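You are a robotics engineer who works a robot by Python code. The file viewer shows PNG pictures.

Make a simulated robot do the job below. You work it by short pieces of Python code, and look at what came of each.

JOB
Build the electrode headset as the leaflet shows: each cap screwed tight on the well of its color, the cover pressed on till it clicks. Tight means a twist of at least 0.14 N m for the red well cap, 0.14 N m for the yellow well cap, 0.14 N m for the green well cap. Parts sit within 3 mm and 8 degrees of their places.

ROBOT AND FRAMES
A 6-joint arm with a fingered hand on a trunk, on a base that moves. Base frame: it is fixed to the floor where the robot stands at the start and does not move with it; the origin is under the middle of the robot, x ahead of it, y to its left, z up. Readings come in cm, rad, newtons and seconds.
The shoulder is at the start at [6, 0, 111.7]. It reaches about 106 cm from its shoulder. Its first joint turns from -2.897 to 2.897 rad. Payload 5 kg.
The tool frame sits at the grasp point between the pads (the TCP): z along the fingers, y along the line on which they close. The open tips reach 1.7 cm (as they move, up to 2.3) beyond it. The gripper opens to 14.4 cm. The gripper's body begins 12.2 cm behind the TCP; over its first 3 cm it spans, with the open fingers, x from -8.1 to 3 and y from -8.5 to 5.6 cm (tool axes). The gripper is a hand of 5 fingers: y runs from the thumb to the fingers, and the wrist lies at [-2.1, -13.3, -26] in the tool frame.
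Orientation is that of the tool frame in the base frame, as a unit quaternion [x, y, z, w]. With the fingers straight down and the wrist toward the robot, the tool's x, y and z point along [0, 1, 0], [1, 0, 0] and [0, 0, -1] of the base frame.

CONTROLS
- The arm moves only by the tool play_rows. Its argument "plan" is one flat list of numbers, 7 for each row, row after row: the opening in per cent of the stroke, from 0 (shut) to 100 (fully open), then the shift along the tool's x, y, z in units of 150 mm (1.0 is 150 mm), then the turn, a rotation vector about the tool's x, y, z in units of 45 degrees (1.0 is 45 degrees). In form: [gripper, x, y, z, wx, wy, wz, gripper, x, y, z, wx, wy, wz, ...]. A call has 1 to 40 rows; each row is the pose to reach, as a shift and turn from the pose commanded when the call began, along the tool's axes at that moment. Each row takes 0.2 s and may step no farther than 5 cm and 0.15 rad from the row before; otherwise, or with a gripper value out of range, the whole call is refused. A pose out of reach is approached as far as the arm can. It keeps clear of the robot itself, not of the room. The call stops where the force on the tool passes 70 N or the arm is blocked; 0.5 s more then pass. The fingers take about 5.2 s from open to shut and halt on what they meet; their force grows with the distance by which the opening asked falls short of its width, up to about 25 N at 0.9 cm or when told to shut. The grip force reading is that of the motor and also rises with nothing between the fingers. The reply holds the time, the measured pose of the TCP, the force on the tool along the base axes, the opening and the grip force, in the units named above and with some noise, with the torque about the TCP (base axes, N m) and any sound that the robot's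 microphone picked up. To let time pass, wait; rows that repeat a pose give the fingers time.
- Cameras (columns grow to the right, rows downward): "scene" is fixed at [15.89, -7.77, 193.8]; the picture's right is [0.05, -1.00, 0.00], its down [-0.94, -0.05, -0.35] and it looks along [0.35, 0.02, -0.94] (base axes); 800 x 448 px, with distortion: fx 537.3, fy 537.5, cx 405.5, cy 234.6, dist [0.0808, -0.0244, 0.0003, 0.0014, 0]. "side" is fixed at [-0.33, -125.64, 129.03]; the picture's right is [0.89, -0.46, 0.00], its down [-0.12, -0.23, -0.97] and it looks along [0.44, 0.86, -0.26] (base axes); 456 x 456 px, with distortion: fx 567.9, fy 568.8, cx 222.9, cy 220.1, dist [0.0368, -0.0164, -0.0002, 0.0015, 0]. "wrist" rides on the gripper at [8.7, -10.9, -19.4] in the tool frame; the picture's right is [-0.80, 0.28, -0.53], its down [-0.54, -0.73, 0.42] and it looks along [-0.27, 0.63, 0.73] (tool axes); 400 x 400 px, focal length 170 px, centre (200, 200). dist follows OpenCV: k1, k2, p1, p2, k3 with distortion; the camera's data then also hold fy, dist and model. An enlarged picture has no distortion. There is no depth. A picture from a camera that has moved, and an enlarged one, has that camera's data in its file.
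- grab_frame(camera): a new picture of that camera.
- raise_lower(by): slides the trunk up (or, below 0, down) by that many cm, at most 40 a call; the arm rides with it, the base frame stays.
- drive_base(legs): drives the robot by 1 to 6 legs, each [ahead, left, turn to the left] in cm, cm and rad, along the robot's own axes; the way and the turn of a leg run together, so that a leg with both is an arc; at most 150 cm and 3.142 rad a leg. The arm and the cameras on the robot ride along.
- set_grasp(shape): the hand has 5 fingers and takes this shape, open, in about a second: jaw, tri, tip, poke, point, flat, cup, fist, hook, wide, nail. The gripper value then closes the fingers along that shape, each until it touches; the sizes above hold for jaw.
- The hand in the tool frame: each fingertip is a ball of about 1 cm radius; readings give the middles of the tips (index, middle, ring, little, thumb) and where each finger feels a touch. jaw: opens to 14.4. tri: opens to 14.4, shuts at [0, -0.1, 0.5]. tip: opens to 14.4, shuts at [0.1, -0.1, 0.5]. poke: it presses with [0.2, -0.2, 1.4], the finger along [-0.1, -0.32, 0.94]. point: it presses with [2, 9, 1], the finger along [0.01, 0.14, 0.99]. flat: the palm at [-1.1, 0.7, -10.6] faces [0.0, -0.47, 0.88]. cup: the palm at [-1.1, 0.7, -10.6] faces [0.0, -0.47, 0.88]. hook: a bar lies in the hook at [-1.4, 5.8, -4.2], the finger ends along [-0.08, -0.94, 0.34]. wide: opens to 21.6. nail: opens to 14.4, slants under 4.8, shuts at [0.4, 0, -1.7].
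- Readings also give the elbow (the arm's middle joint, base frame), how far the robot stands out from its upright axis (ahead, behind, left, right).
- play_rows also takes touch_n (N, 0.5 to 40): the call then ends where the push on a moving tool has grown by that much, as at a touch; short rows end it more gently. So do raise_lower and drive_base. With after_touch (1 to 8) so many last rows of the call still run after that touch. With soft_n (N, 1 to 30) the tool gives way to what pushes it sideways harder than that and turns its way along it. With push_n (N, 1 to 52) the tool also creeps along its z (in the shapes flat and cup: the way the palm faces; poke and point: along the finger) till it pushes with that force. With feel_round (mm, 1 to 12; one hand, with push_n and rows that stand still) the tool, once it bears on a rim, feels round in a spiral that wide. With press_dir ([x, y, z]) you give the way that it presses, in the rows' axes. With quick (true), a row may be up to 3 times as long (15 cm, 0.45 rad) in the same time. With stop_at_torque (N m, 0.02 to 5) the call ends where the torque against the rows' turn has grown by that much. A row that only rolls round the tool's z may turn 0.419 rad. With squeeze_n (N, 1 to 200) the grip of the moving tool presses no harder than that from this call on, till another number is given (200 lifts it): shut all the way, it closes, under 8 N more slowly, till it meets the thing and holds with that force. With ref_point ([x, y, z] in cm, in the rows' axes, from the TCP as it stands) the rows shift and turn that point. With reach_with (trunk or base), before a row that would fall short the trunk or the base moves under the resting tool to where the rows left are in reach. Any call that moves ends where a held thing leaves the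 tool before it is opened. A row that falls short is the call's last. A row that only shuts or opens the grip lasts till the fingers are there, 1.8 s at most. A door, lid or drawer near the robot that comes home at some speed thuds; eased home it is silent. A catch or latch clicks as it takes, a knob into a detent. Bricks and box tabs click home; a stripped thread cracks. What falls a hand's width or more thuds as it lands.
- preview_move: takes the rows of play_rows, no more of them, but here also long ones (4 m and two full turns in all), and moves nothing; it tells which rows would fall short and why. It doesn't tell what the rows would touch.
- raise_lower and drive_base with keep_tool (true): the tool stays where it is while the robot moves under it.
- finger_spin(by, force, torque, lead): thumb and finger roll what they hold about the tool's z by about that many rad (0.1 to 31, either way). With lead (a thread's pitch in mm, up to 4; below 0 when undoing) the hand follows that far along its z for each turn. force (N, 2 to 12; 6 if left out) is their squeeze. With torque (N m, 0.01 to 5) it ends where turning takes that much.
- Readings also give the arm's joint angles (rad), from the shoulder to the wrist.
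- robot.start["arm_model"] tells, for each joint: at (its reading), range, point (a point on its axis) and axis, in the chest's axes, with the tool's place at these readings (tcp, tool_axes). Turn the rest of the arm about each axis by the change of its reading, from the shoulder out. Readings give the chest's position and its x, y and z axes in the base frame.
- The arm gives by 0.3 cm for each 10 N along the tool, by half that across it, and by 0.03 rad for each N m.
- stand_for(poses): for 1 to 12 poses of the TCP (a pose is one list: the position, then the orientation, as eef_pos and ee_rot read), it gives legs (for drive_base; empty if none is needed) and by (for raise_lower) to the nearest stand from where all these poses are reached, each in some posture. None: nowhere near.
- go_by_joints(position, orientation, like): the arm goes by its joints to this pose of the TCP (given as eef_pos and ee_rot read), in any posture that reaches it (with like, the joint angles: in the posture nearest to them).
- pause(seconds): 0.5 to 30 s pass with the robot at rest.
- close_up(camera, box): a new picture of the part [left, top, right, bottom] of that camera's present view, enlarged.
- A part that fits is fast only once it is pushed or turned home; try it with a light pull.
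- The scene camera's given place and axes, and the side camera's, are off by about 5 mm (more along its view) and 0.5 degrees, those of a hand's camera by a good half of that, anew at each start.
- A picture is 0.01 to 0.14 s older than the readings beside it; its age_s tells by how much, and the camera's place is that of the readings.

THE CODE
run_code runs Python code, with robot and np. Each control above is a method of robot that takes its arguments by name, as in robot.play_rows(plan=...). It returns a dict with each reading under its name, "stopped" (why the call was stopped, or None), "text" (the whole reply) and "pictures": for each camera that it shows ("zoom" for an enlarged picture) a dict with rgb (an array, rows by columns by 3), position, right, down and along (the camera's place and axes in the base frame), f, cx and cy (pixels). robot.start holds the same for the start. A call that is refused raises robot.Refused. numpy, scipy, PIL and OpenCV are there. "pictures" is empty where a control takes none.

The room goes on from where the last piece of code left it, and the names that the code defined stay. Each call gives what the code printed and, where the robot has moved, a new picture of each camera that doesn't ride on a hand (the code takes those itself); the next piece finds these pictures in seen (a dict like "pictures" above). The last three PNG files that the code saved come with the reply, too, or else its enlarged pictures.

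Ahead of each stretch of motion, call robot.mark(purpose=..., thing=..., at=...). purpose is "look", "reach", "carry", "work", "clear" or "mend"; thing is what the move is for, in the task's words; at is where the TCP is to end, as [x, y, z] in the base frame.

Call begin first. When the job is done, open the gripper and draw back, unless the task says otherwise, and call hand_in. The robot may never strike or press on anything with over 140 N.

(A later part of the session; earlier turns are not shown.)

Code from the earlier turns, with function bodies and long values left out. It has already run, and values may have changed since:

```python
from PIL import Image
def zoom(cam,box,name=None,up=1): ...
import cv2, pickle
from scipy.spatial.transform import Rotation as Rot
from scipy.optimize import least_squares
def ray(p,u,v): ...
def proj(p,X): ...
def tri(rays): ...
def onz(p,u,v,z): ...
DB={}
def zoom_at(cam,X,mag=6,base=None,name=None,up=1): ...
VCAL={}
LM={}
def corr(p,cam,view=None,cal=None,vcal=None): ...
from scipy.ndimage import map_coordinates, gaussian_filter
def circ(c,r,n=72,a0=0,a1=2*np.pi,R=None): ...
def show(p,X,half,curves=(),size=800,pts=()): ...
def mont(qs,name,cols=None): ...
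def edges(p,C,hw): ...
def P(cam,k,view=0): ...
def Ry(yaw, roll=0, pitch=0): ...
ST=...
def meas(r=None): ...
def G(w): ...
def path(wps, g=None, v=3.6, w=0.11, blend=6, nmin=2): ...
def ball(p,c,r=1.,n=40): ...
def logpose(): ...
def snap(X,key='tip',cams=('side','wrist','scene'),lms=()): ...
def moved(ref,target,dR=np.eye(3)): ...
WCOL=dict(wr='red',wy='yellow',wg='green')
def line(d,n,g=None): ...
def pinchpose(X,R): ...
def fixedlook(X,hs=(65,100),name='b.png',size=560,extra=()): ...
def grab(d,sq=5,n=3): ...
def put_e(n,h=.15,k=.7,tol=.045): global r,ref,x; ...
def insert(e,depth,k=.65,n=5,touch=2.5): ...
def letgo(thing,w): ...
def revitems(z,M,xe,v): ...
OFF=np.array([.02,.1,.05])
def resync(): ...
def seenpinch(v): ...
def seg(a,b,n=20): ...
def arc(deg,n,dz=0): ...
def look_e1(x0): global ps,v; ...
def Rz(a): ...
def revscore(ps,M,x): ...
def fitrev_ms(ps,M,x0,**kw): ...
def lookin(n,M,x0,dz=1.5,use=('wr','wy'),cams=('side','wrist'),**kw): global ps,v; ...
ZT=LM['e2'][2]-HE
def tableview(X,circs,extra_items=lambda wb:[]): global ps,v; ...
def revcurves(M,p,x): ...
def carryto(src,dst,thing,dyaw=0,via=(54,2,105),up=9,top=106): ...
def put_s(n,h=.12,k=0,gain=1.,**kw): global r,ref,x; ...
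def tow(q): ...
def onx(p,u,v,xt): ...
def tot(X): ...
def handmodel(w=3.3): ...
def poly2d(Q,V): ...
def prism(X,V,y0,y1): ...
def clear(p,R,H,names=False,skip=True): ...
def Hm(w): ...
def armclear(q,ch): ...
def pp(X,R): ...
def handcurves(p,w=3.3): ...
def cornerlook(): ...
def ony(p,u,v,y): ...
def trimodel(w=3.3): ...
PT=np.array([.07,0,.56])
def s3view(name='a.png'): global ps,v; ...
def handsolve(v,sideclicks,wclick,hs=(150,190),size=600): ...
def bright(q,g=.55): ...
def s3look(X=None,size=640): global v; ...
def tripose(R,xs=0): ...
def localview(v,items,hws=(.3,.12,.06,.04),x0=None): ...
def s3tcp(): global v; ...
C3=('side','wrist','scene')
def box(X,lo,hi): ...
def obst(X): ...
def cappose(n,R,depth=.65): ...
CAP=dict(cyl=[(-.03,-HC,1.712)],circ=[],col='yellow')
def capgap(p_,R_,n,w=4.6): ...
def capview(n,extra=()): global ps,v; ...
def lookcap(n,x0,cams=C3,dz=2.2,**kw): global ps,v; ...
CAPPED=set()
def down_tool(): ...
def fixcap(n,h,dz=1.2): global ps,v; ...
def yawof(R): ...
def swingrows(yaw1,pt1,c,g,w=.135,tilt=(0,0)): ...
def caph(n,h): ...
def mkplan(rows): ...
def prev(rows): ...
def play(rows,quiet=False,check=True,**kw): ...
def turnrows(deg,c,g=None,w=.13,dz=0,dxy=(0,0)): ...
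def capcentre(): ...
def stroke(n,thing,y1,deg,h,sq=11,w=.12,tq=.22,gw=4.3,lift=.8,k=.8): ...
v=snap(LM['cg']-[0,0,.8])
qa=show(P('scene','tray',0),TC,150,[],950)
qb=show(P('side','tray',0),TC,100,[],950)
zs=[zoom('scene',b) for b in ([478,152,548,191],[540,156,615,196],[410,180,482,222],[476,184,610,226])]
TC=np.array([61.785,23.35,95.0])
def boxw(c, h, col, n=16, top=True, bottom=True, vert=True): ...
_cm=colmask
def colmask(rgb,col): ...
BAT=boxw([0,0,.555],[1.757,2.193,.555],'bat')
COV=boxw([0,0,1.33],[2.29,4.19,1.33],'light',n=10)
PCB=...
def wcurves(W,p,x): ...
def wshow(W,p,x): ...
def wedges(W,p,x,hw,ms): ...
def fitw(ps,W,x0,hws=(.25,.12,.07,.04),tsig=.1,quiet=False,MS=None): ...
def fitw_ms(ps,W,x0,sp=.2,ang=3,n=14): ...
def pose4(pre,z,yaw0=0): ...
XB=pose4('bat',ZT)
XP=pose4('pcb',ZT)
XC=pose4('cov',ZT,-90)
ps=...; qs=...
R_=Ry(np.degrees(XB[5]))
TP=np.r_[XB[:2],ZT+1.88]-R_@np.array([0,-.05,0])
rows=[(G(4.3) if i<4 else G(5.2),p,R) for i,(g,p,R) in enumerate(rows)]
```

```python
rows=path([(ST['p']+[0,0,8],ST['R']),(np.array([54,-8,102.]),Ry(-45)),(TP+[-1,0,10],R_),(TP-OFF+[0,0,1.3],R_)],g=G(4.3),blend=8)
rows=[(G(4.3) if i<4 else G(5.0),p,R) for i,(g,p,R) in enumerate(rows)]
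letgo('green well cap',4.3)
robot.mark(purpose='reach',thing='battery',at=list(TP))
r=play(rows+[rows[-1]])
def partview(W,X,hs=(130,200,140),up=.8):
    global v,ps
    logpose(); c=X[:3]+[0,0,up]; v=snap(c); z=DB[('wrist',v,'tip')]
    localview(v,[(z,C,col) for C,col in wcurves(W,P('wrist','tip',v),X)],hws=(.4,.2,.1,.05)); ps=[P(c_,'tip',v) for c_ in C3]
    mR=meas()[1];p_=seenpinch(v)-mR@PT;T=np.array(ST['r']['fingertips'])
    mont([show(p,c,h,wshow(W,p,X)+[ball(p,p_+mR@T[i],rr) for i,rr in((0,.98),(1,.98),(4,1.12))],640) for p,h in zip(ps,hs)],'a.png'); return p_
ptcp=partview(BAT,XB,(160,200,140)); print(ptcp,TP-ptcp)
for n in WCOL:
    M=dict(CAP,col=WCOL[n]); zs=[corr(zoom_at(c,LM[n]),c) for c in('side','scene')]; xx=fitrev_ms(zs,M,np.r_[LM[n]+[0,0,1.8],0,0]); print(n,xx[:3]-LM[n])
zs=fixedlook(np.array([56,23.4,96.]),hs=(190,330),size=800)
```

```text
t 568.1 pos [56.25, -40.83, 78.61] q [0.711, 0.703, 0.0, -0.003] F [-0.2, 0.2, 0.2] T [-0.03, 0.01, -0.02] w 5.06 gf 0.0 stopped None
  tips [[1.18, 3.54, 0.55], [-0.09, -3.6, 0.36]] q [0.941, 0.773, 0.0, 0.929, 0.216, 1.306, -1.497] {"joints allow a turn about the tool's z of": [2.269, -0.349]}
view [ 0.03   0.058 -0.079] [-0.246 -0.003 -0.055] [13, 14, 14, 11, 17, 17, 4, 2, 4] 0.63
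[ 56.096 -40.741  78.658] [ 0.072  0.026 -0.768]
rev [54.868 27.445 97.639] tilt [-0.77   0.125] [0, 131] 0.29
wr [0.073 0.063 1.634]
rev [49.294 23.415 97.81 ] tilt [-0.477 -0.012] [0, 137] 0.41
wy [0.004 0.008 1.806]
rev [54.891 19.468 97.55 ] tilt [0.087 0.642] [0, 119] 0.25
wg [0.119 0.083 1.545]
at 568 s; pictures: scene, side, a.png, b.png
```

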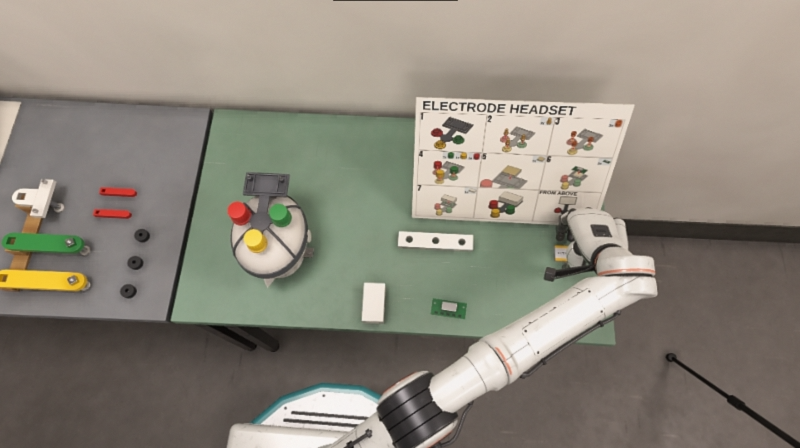

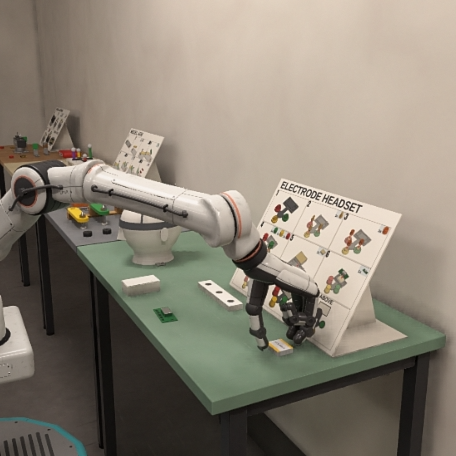

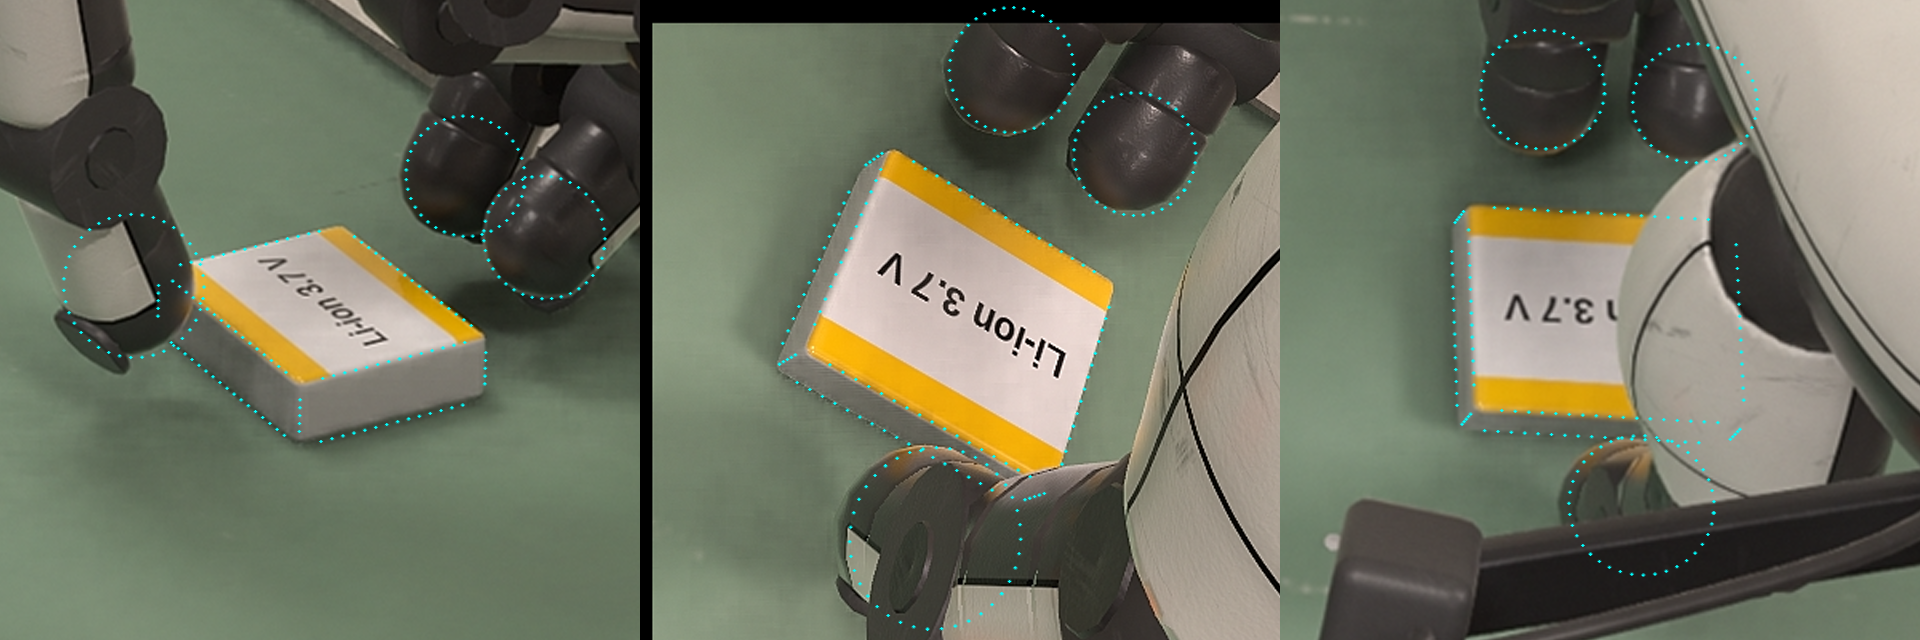

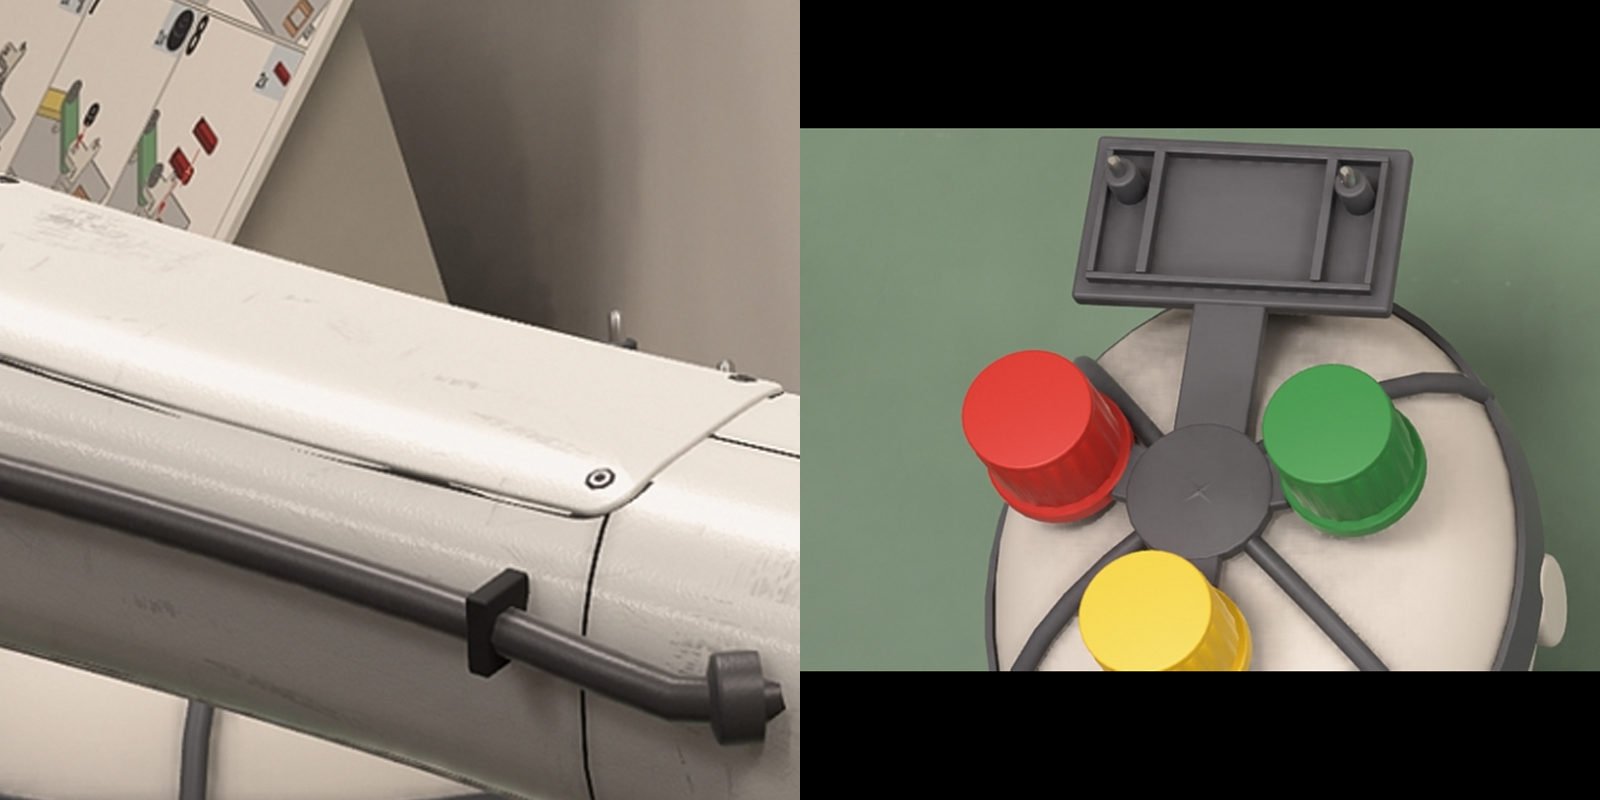

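```python
robot.mark(purpose='reach',thing='battery',at=list(TP))
rows=[(ST['g'],ST['p']+np.r_[.05,0,-d],ST['R']) for d in(.25,.5,.62,.7,.76,.82,.88)]
r=play(rows+[rows[-1]]*2,touch_n=2.0)
ptcp=partview(BAT,XB,(160,200,140)); print(ptcp,TP-ptcp)
```

```text
t 570.1 pos [56.09, -40.89, 77.76] q [0.711, 0.703, 0.0, -0.002] F [-1.1, 0.3, 0.2] T [0.02, 0.02, 0.0] w 5.06 gf 0.0 stopped None
  tips [[1.18, 3.54, 0.55], [-0.09, -3.6, 0.36]] q [0.942, 0.773, 0.0, 0.948, 0.229, 1.286, -1.504] {'mean force': [-0.46, -0.22, -0.17], "joints allow a turn about the tool's z of": [2.269, -0.349]}
view [ 0.015 -0.032 -0.051] [-0.028  0.004 -0.032] [13, 14, 14, 7, 15, 17, 4, 3, 4] 0.52
[ 55.962 -40.707  77.858] [ 0.206 -0.008  0.033]
at 570 s; pictures: scene, side, a.png
```

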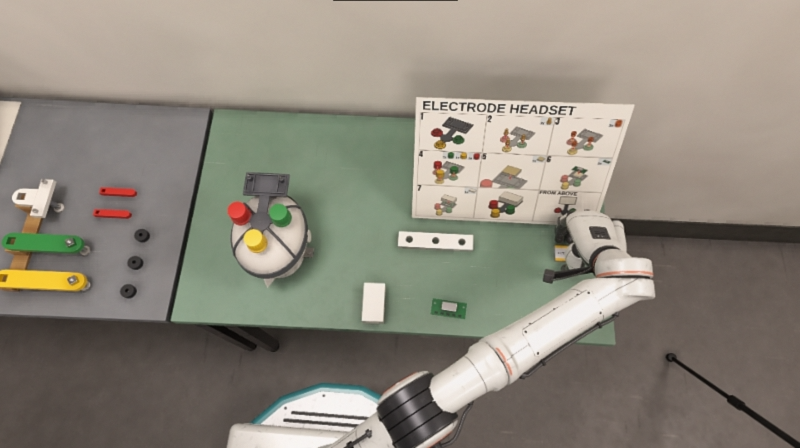

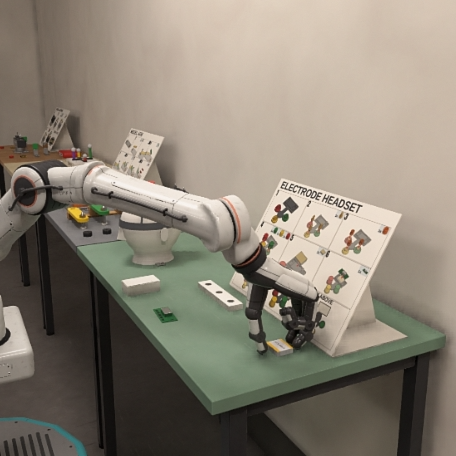

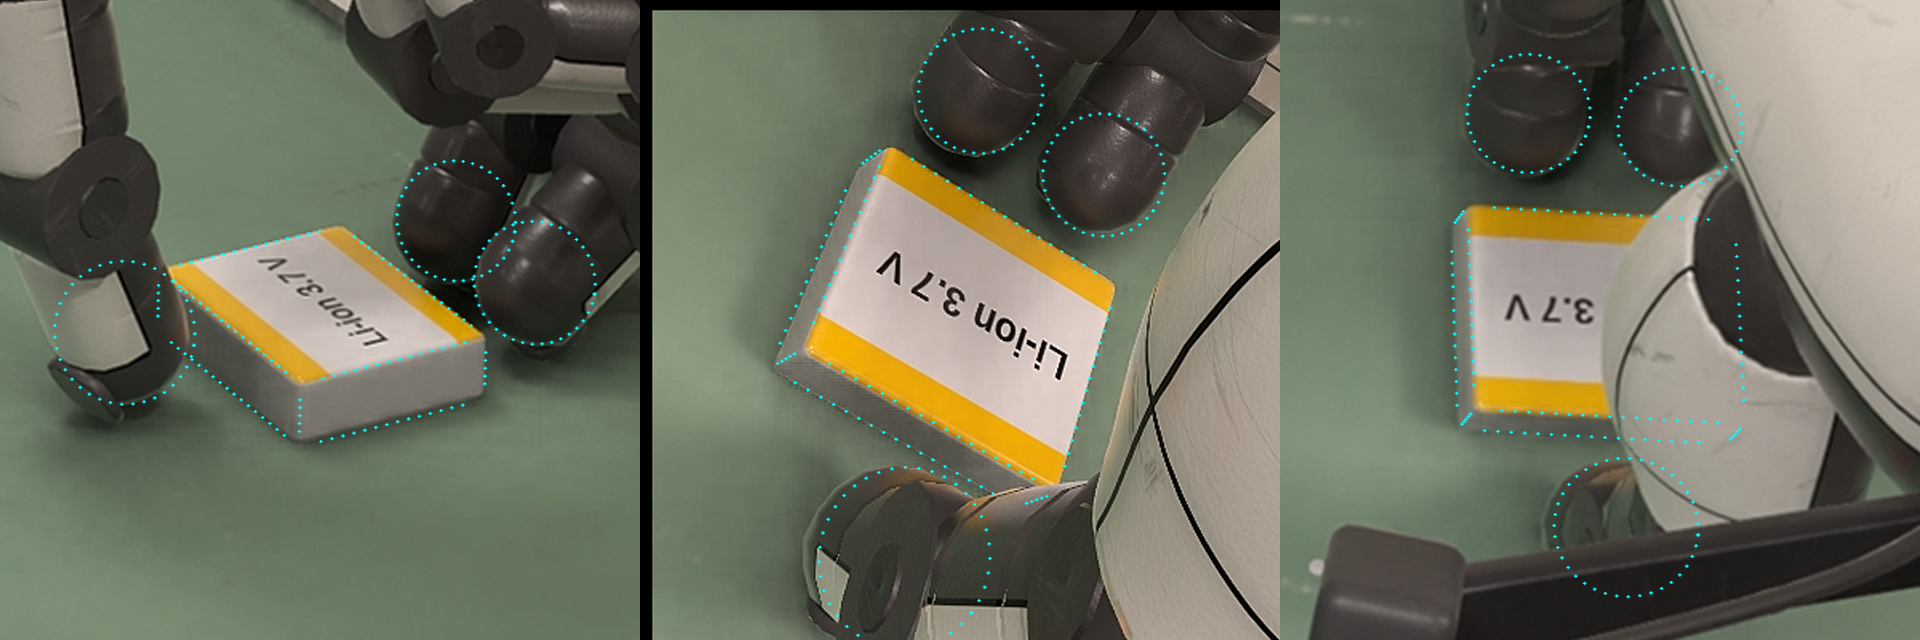

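```python
rows=[(ST['g'],ST['p']+np.r_[.13,0,-d],ST['R']) for d in(.05,.1,.15,.2,.25)]
r=play(rows+[rows[-1]]*2,touch_n=1.8)
ptcp=partview(BAT,XB,(160,200,140)); print(ptcp,TP-ptcp)
```

```text
t 571.6 pos [56.1, -40.73, 77.72] q [0.712, 0.702, 0.001, -0.002] F [-0.5, -0.6, 0.8] T [-0.03, -0.01, -0.02] w 5.11 gf 0.1 stopped stopped in row 5: the force on the tool changed by as much as was asked; the commanded pose now lies on the row's line, as far along as the tool got
  tips [[1.25, 3.49, 0.57], [-0.09, -3.6, 0.36]] q [0.942, 0.775, 0.0, 0.948, 0.23, 1.285, -1.504] {'touch': [[1.69, 3.6, 1.66], None, None, None, None], "joints allow a turn about the tool's z of": [2.269, -0.349], 'stopped in row 5': "the force on the tool changed by as much as was asked; the commanded pose now lies on the row's line, as far along as the tool got"}
view [-0.017 -0.08  -0.031] [ 0.    -0.028 -0.028] [13, 14, 14, 9, 16, 17, 4, 3, 4] 0.71
[ 56.102 -40.687  77.763] [ 0.066 -0.028  0.127]
at 572 s; pictures: scene, side, a.png
```

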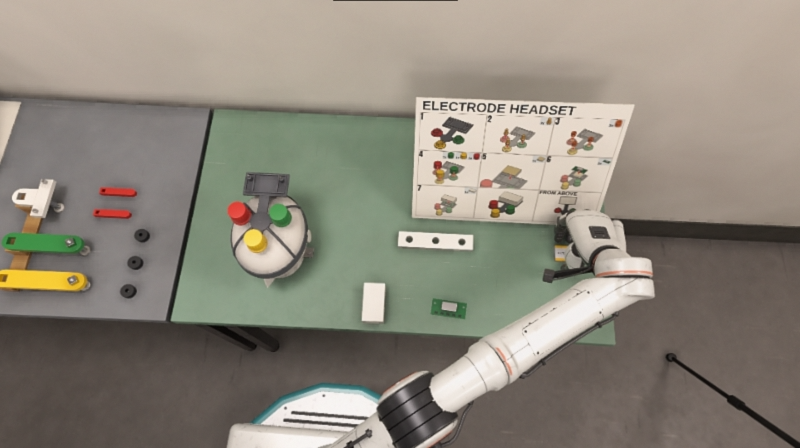

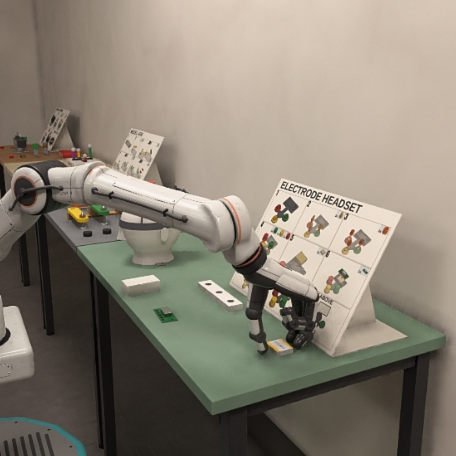

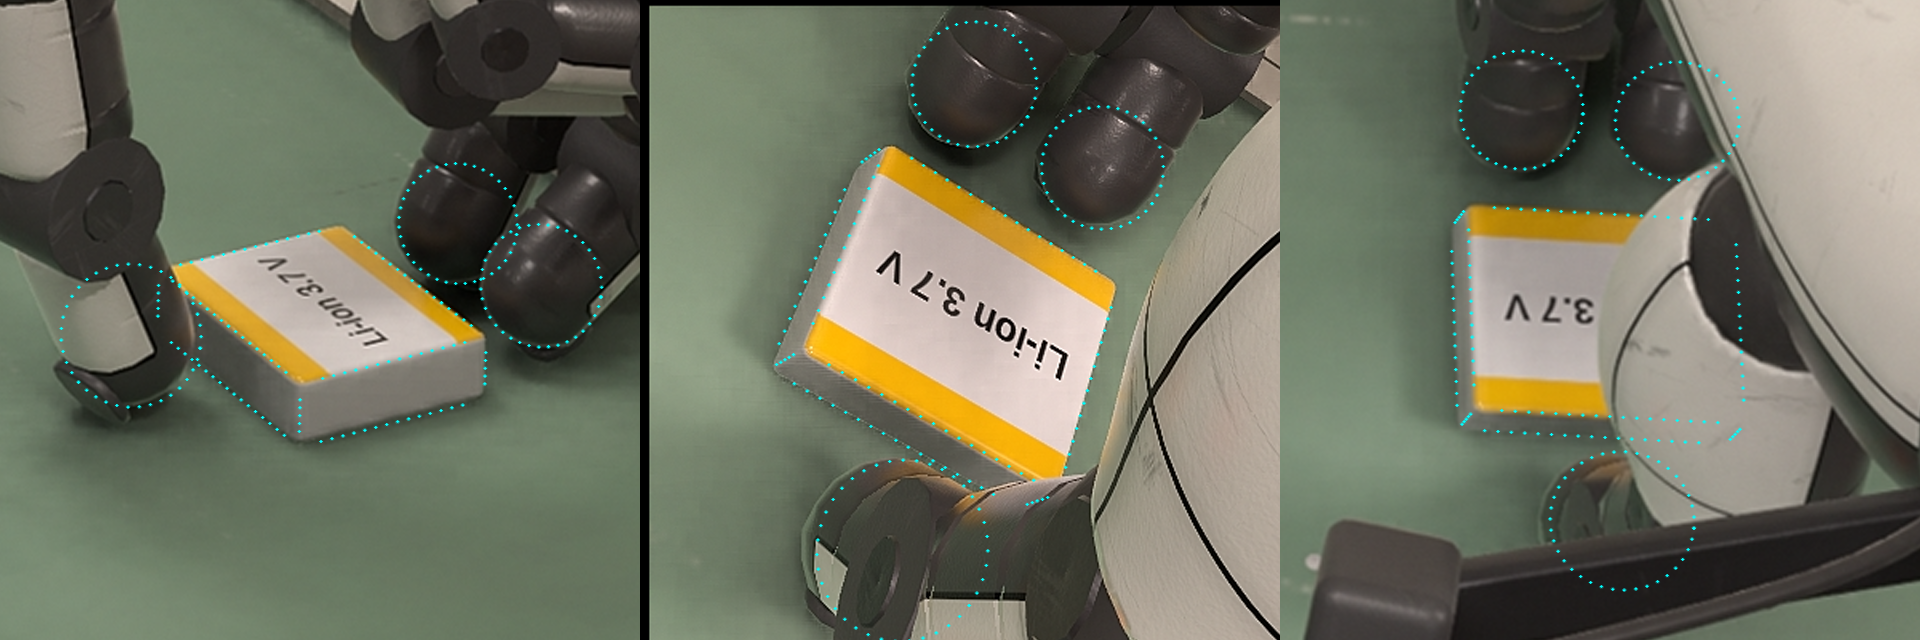

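```python
p_=ST['p']+[0,0,.04]
r=play([(0,p_,ST['R'])]*4,squeeze_n=5); print(r['fingertips'])
def held(W,x0,cams=C3,hs=(130,200,140),up=.8,vc=None,**kw):
    global v,ps
    c=x0[:3]+[0,0,up]; v=snap(c)
    if vc is not None: VCAL[v]=vc
    ps=[P(c_,'tip',v) for c_ in cams]; x=fitw_ms(ps,W,x0,**kw)
    mont([show(P(c_,'tip',v),c,h,wshow(W,P(c_,'tip',v),x),640) for c_,h in zip(C3,hs)],'a.png'); return x
x=held(BAT,XB,('side','scene'),(160,200,140),n=6,sp=.1)
```

```text
t 573.9 pos [56.11, -40.86, 77.74] q [0.711, 0.703, 0.0, -0.002] F [-0.5, -0.5, 0.8] T [-0.01, 0.04, 0.0] w 3.23 gf 5.3 stopped None
  tips [[1.26, 2.31, 0.63], [-0.03, -2.96, 0.37]] q [0.942, 0.777, 0.0, 0.942, 0.227, 1.288, -1.503] {'mean force': [-0.23, -0.29, 1.04], 'touch': [[1.11, 1.56, 0.66], [-1.33, 1.63, 0.61], None, None, [0.08, -2.13, 0.65]], "joints allow a turn about the tool's z of": [2.269, -0.349]}
[[1.26, 2.31, 0.63], [-1.29, 2.53, 0.47], [-3.49, -0.79, -8.97], [-5.16, -0.72, -9.84], [-0.03, -2.96, 0.37]]
fit [ 55.8   -40.747  76.008] rot [ 0.13  -0.497  1.536] [53, 44] 0.24 score 71
at 574 s; pictures: scene, side, a.png
```

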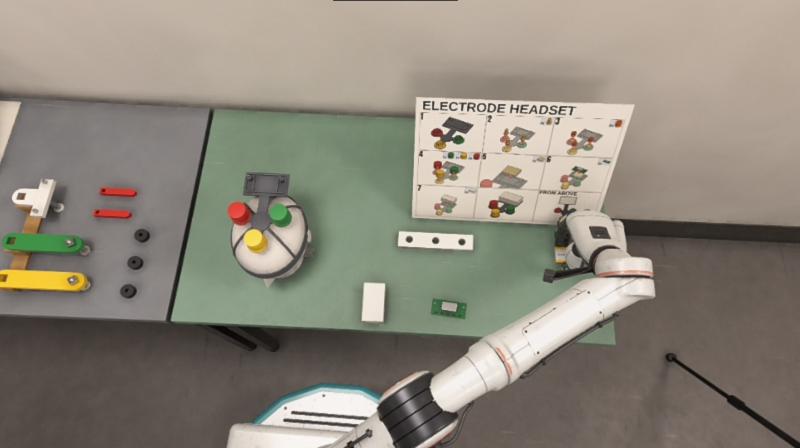

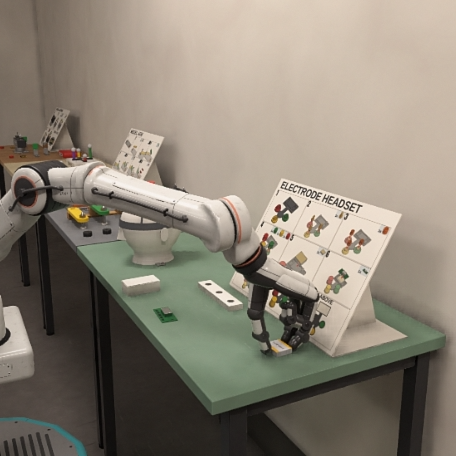

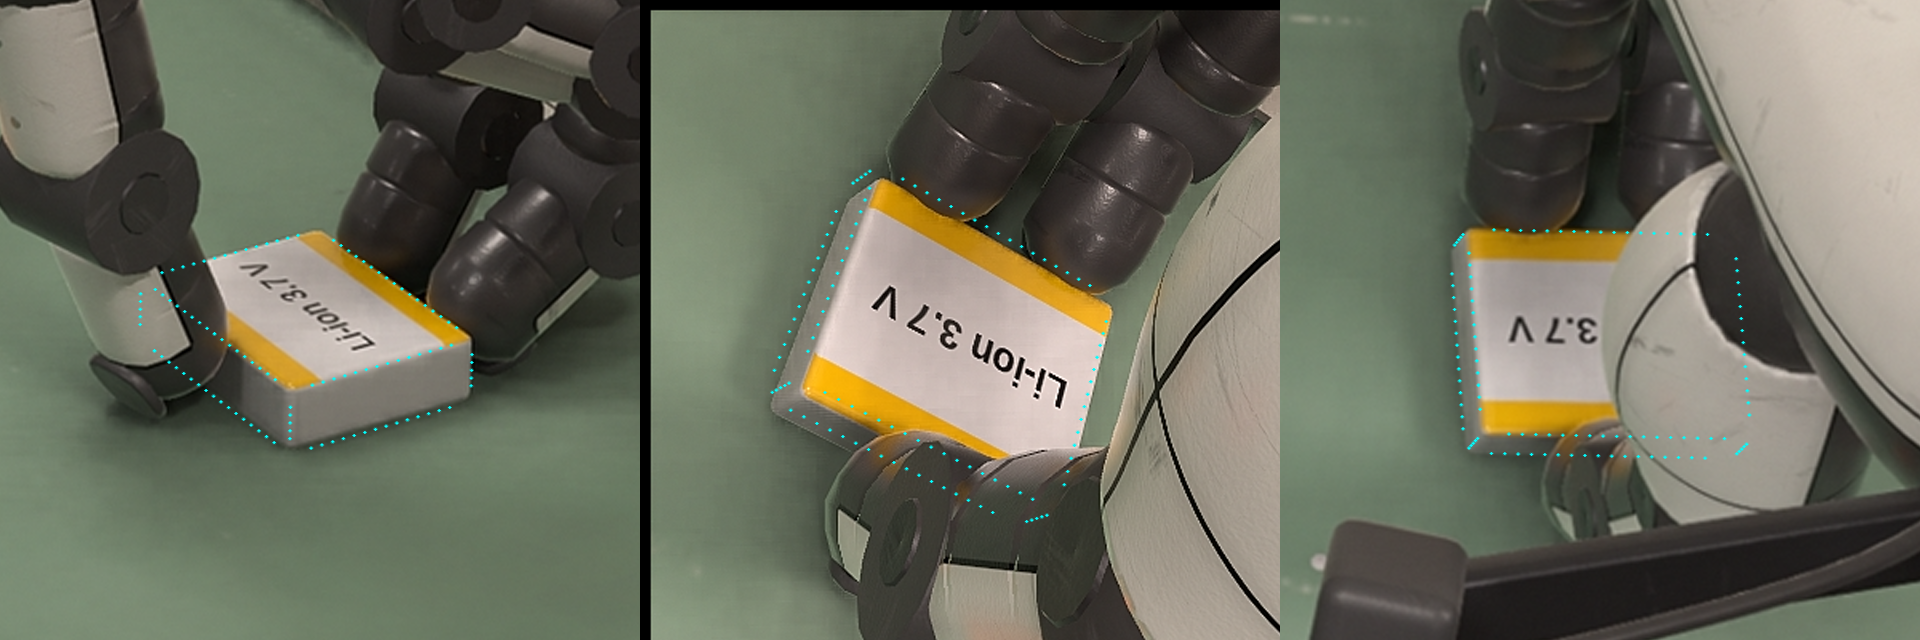

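```python
xb=x.copy(); robot.mark(purpose='carry',thing='battery',at=list(TC+[.3,0,1.8]))
r=play(line([0,0,2.1],3))
x=held(BAT,xb+[0,0,2.1,0,0,0],('side','scene'),(160,200,140),n=10,sp=.15); print(r['fingertips'])
```

```text
t 575.0 pos [56.19, -40.86, 79.84] q [0.711, 0.703, 0.0, -0.002] F [-0.1, 0.5, -0.1] T [0.04, -0.01, -0.02] w 3.19 gf 4.4 stopped None
  tips [[1.26, 2.31, 0.63], [-0.03, -2.96, 0.37]] q [0.942, 0.777, 0.0, 0.894, 0.197, 1.339, -1.491] {'touch': [[1.32, 1.5, 0.61], [-1.32, 1.58, 0.6], None, None, [0.13, -2.03, 0.64]], "joints allow a turn about the tool's z of": [2.094, -0.349]}
fit [ 55.849 -40.814  78.123] rot [-0.356 -1.267  1.848] [58, 57] 0.26 score 81
[[1.26, 2.31, 0.63], [-1.29, 2.53, 0.47], [-3.5, -0.68, -9.16], [-5.16, -0.72, -9.84], [-0.03, -2.96, 0.37]]
at 575 s; pictures: scene, side, a.png
```

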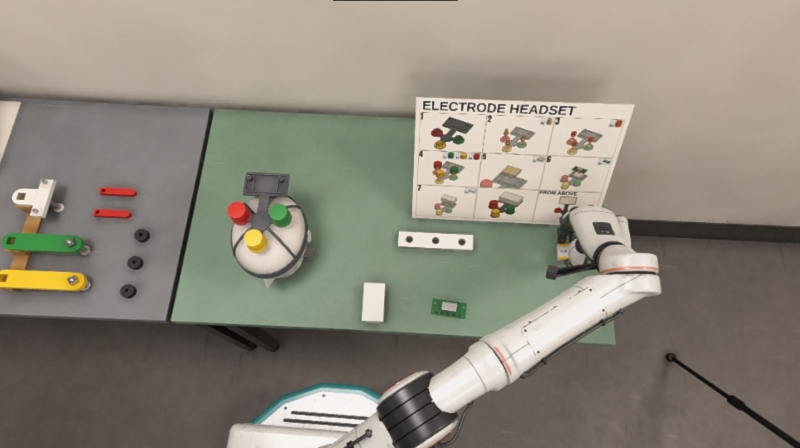

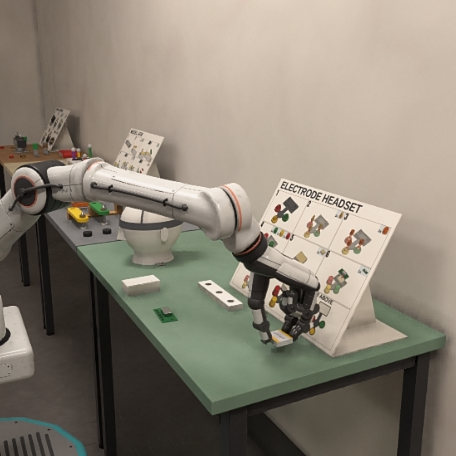

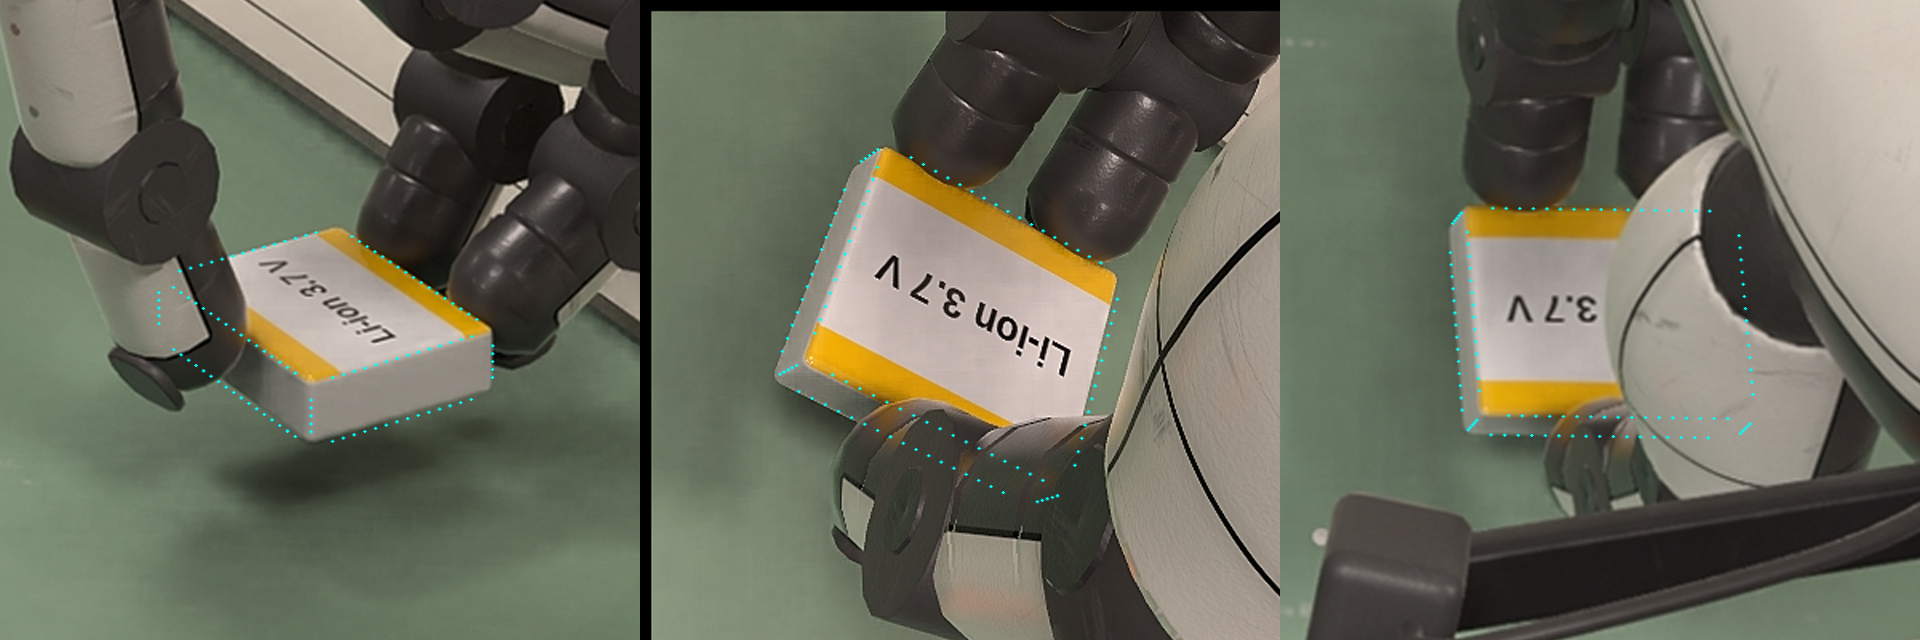

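```python
OFF=np.array([0,.18,.05]); resync()
src=ST['p']+OFF+ST['R']@np.array([0,-.27,1.72]); dst=TC+[0,0,1.4]; dR=Rz(-1.9)
tgt=moved(src,dst,dR)
rows=path([moved(src,src+[-1,2,8]),moved(src,np.array([57.5,2,100.5]),dR),moved(src,np.r_[dst[:2],101.],dR),tgt],blend=8,v=3.3)
cl=[clear(p,R,trimodel(3.3)) for g,p,R in rows]; print(len(rows),cl); assert min(cl[:-5])>2
r=play(rows+[rows[-1]])
TRAY=[(C,N,'any') for C,N,c in boxw([-.035,-.04,-.24],[2.5,4.42,.25],'any',n=8,vert=False)]
RIM=[seg(np.array(a),np.array(b),14) for a,b in (([-2.02,-3.91,.37],[-2.02,3.91,.37]),([2.02,-3.91,.37],[2.02,3.91,.37]),([-2.02,3.91,.37],[2.02,3.91,.37]),([-2.02,-3.91,.37],[2.02,-3.91,.37]),([-1.86,-3.76,.37],[-1.86,3.76,.37]),([1.86,-3.76,.37],[1.86,3.76,.37]),([-1.85,2.275,.46],[1.85,2.275,.46]),([-1.85,-2.275,.46],[1.85,-2.275,.46]),([-1.85,2.535,.46],[1.85,2.535,.46]),([-1.85,-2.535,.46],[1.85,-2.535,.46]))]
POST=[circ(np.r_[LM[k][:2],96.165],.47,24) for k in('pinH','pinL')]
XT=np.r_[TC,0,0,0]
v=snap(TC+[0,0,1.3])
mont([show(P(c,'tip',v),TC+[0,0,1.3],h,wshow(TRAY,P(c,'tip',v),XT)+[C+TC for C in RIM]+POST,950) for c,h in zip(C3[:2],(110,200))],'a.png')
mont([show(P('scene','tip',v),TC+[0,0,1.3],160,[],600)],'b.png')
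```

```text
28 [3.56, 4.46, 5.88, 7.36, 8.27, 8.69, 9.0, 9.0, 9.0, 9.0, 9.0, 9.0, 9.0, 9.0, 9.0, 9.0, 9.0, 9.0, 9.0, 6.91, 4.41, 2.89, 2.66, 2.73, 1.73, -0.08, -1.35, -1.82]
t 581.6 pos [62.43, 23.0, 98.34] q [0.723, 0.691, 0.001, -0.006] F [0.5, -0.5, 0.5] T [0.0, 0.02, 0.03] w 3.16 gf 4.8 stopped None
  tips [[1.26, 2.31, 0.63], [0.17, -2.9, 0.41]] q [-0.187, 0.024, 0.0, 1.506, -0.449, 1.152, -0.072] {'touch': [[1.33, 1.5, 0.58], [-1.34, 1.62, 0.62], None, None, [0.04, -2.01, 0.58]], "joints allow a turn about the tool's z of": [1.571, -1.745]}
at 582 s; pictures: scene, side, a.png, b.png
```

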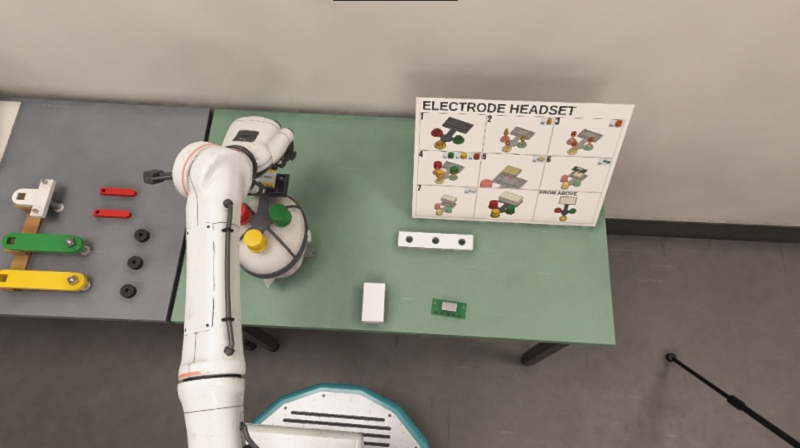

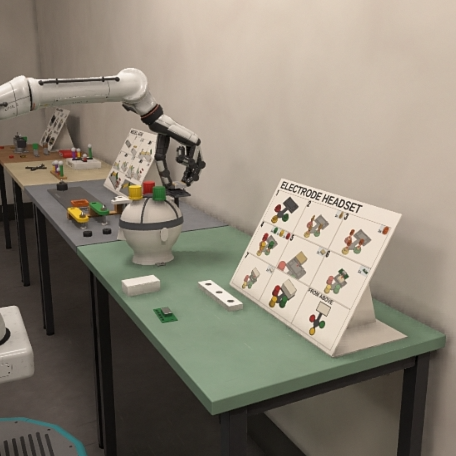

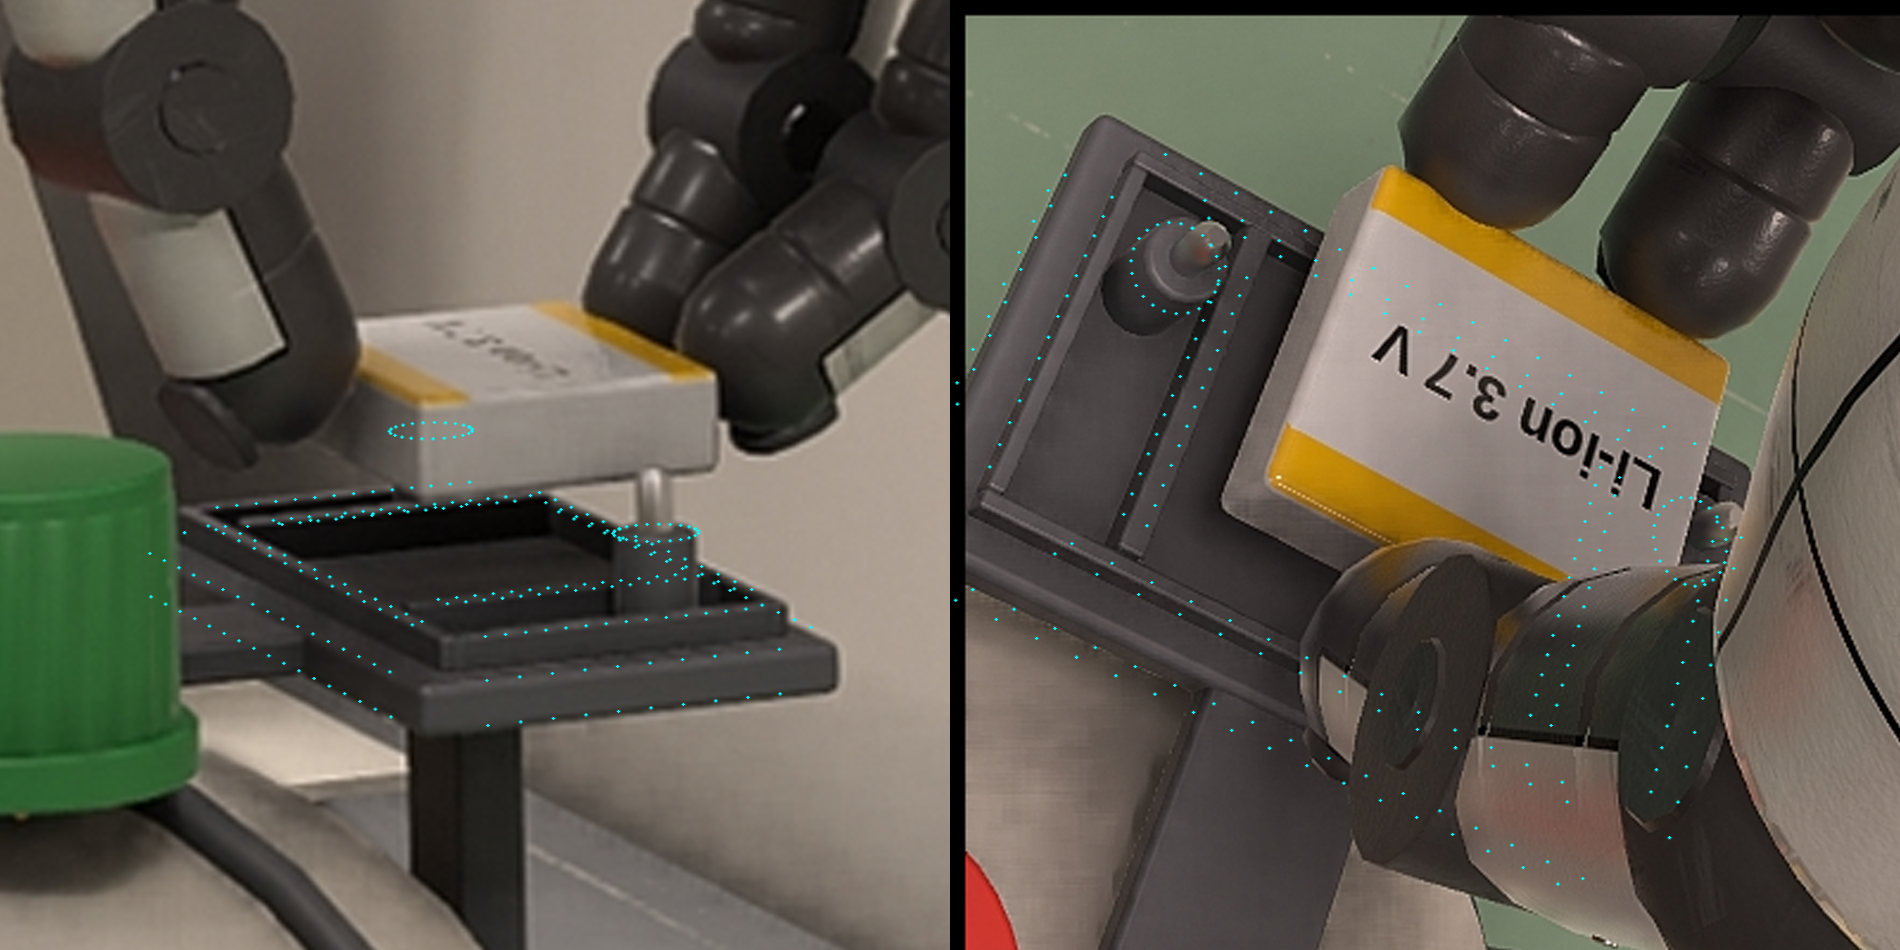

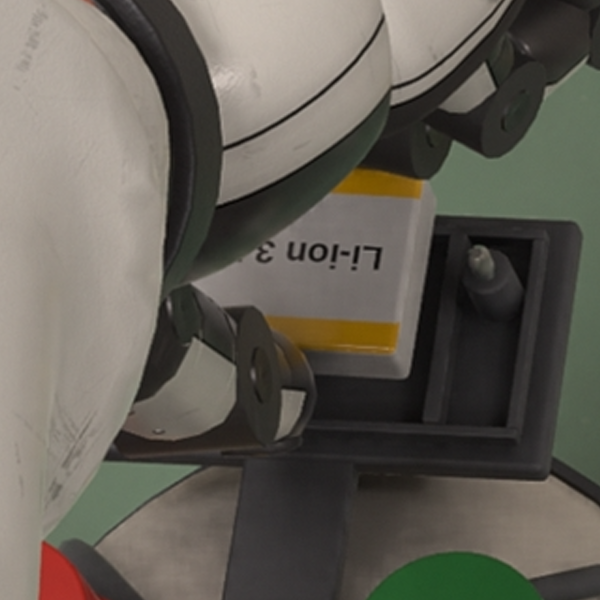

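```python
def trayview(c,x0=None,posts=True):
    global v
    logpose(); v=snap(c); wb=robot.grab_frame(camera='wrist')['pictures']['wrist']; it=[]
    z=zoom_at('wrist',TC+[0,3,0],6,wb)
    for a,b in (([-2.4,4.38,-.45],[2.4,4.38,-.45]),([2.465,2.4,0],[2.465,4.3,0]),([-2.535,1.3,-.46],[-2.535,4.3,-.46])): it.append((z,seg(TC+a,TC+b,20),'any'))
    if posts: it+=[(z,POST[0],'any'),(z,seg(TC+[-1.8,2.275,.46],TC+[1.8,2.275,.46]),'any'),(z,seg(TC+[-1.8,3.76,.37],TC+[1.8,3.76,.37]),'any')]
    zz=[z]
    for k in('wr','wy'):
        z=zoom_at('wrist',LM[k]+[0,0,1],6,wb)
        if z is not None: it.append((z,circ(LM[k]+[0,0,1.78],1.71,50),WCOL[k])); zz.append(z)
    localview(v,it,hws=(.35,.2,.1,.06,.04),x0=x0)
    mont([show(corr(z,'wrist',v),onz(corr(z,'wrist',v),200,200,96),200,[C for z2,C,c_ in it if z2 is z],500) for z in zz],'b.png')
def lookt(W,x0,cams=C3,hs=(110,200,160),up=.5,posts=True,**kw):
    global ps
    c=x0[:3]+[0,0,up]; trayview(c,posts=posts)
    xf=fitw_ms([P(c_,'tip',v) for c_ in('side','scene')],W,x0,**kw); print(' fixed only',xf[:3]-TC)
    ps=[P(c_,'tip',v) for c_ in cams]; x=fitw_ms(ps,W,xf,sp=.06,ang=1,n=4); print(' all',x[:3]-TC)
    mont([show(P(c_,'tip',v),c,h,wshow(W,P(c_,'tip',v),x),660) for c_,h in zip(C3,hs)],'a.png'); return x
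x=lookt(BAT,np.r_[TC+[.2,0,1.6],0,0,0])
```

```text
view [-0.121  0.052 -0.116] [0.012 0.105 0.104] [19, 20, 1, 9, 20, 20, 44, 49] 0.17
fit [62.007 23.326 96.565] rot [ 1.188 -1.047 -0.65 ] [60, 51] 0.31 score 74
 fixed only [ 0.222 -0.024  1.565]
fit [62.    23.303 96.6  ] rot [ 0.67   0.084 -0.894] [56, 57, 49] 0.34 score 103
 all [ 0.215 -0.047  1.6  ]
at 582 s; pictures: b.png, a.png
```

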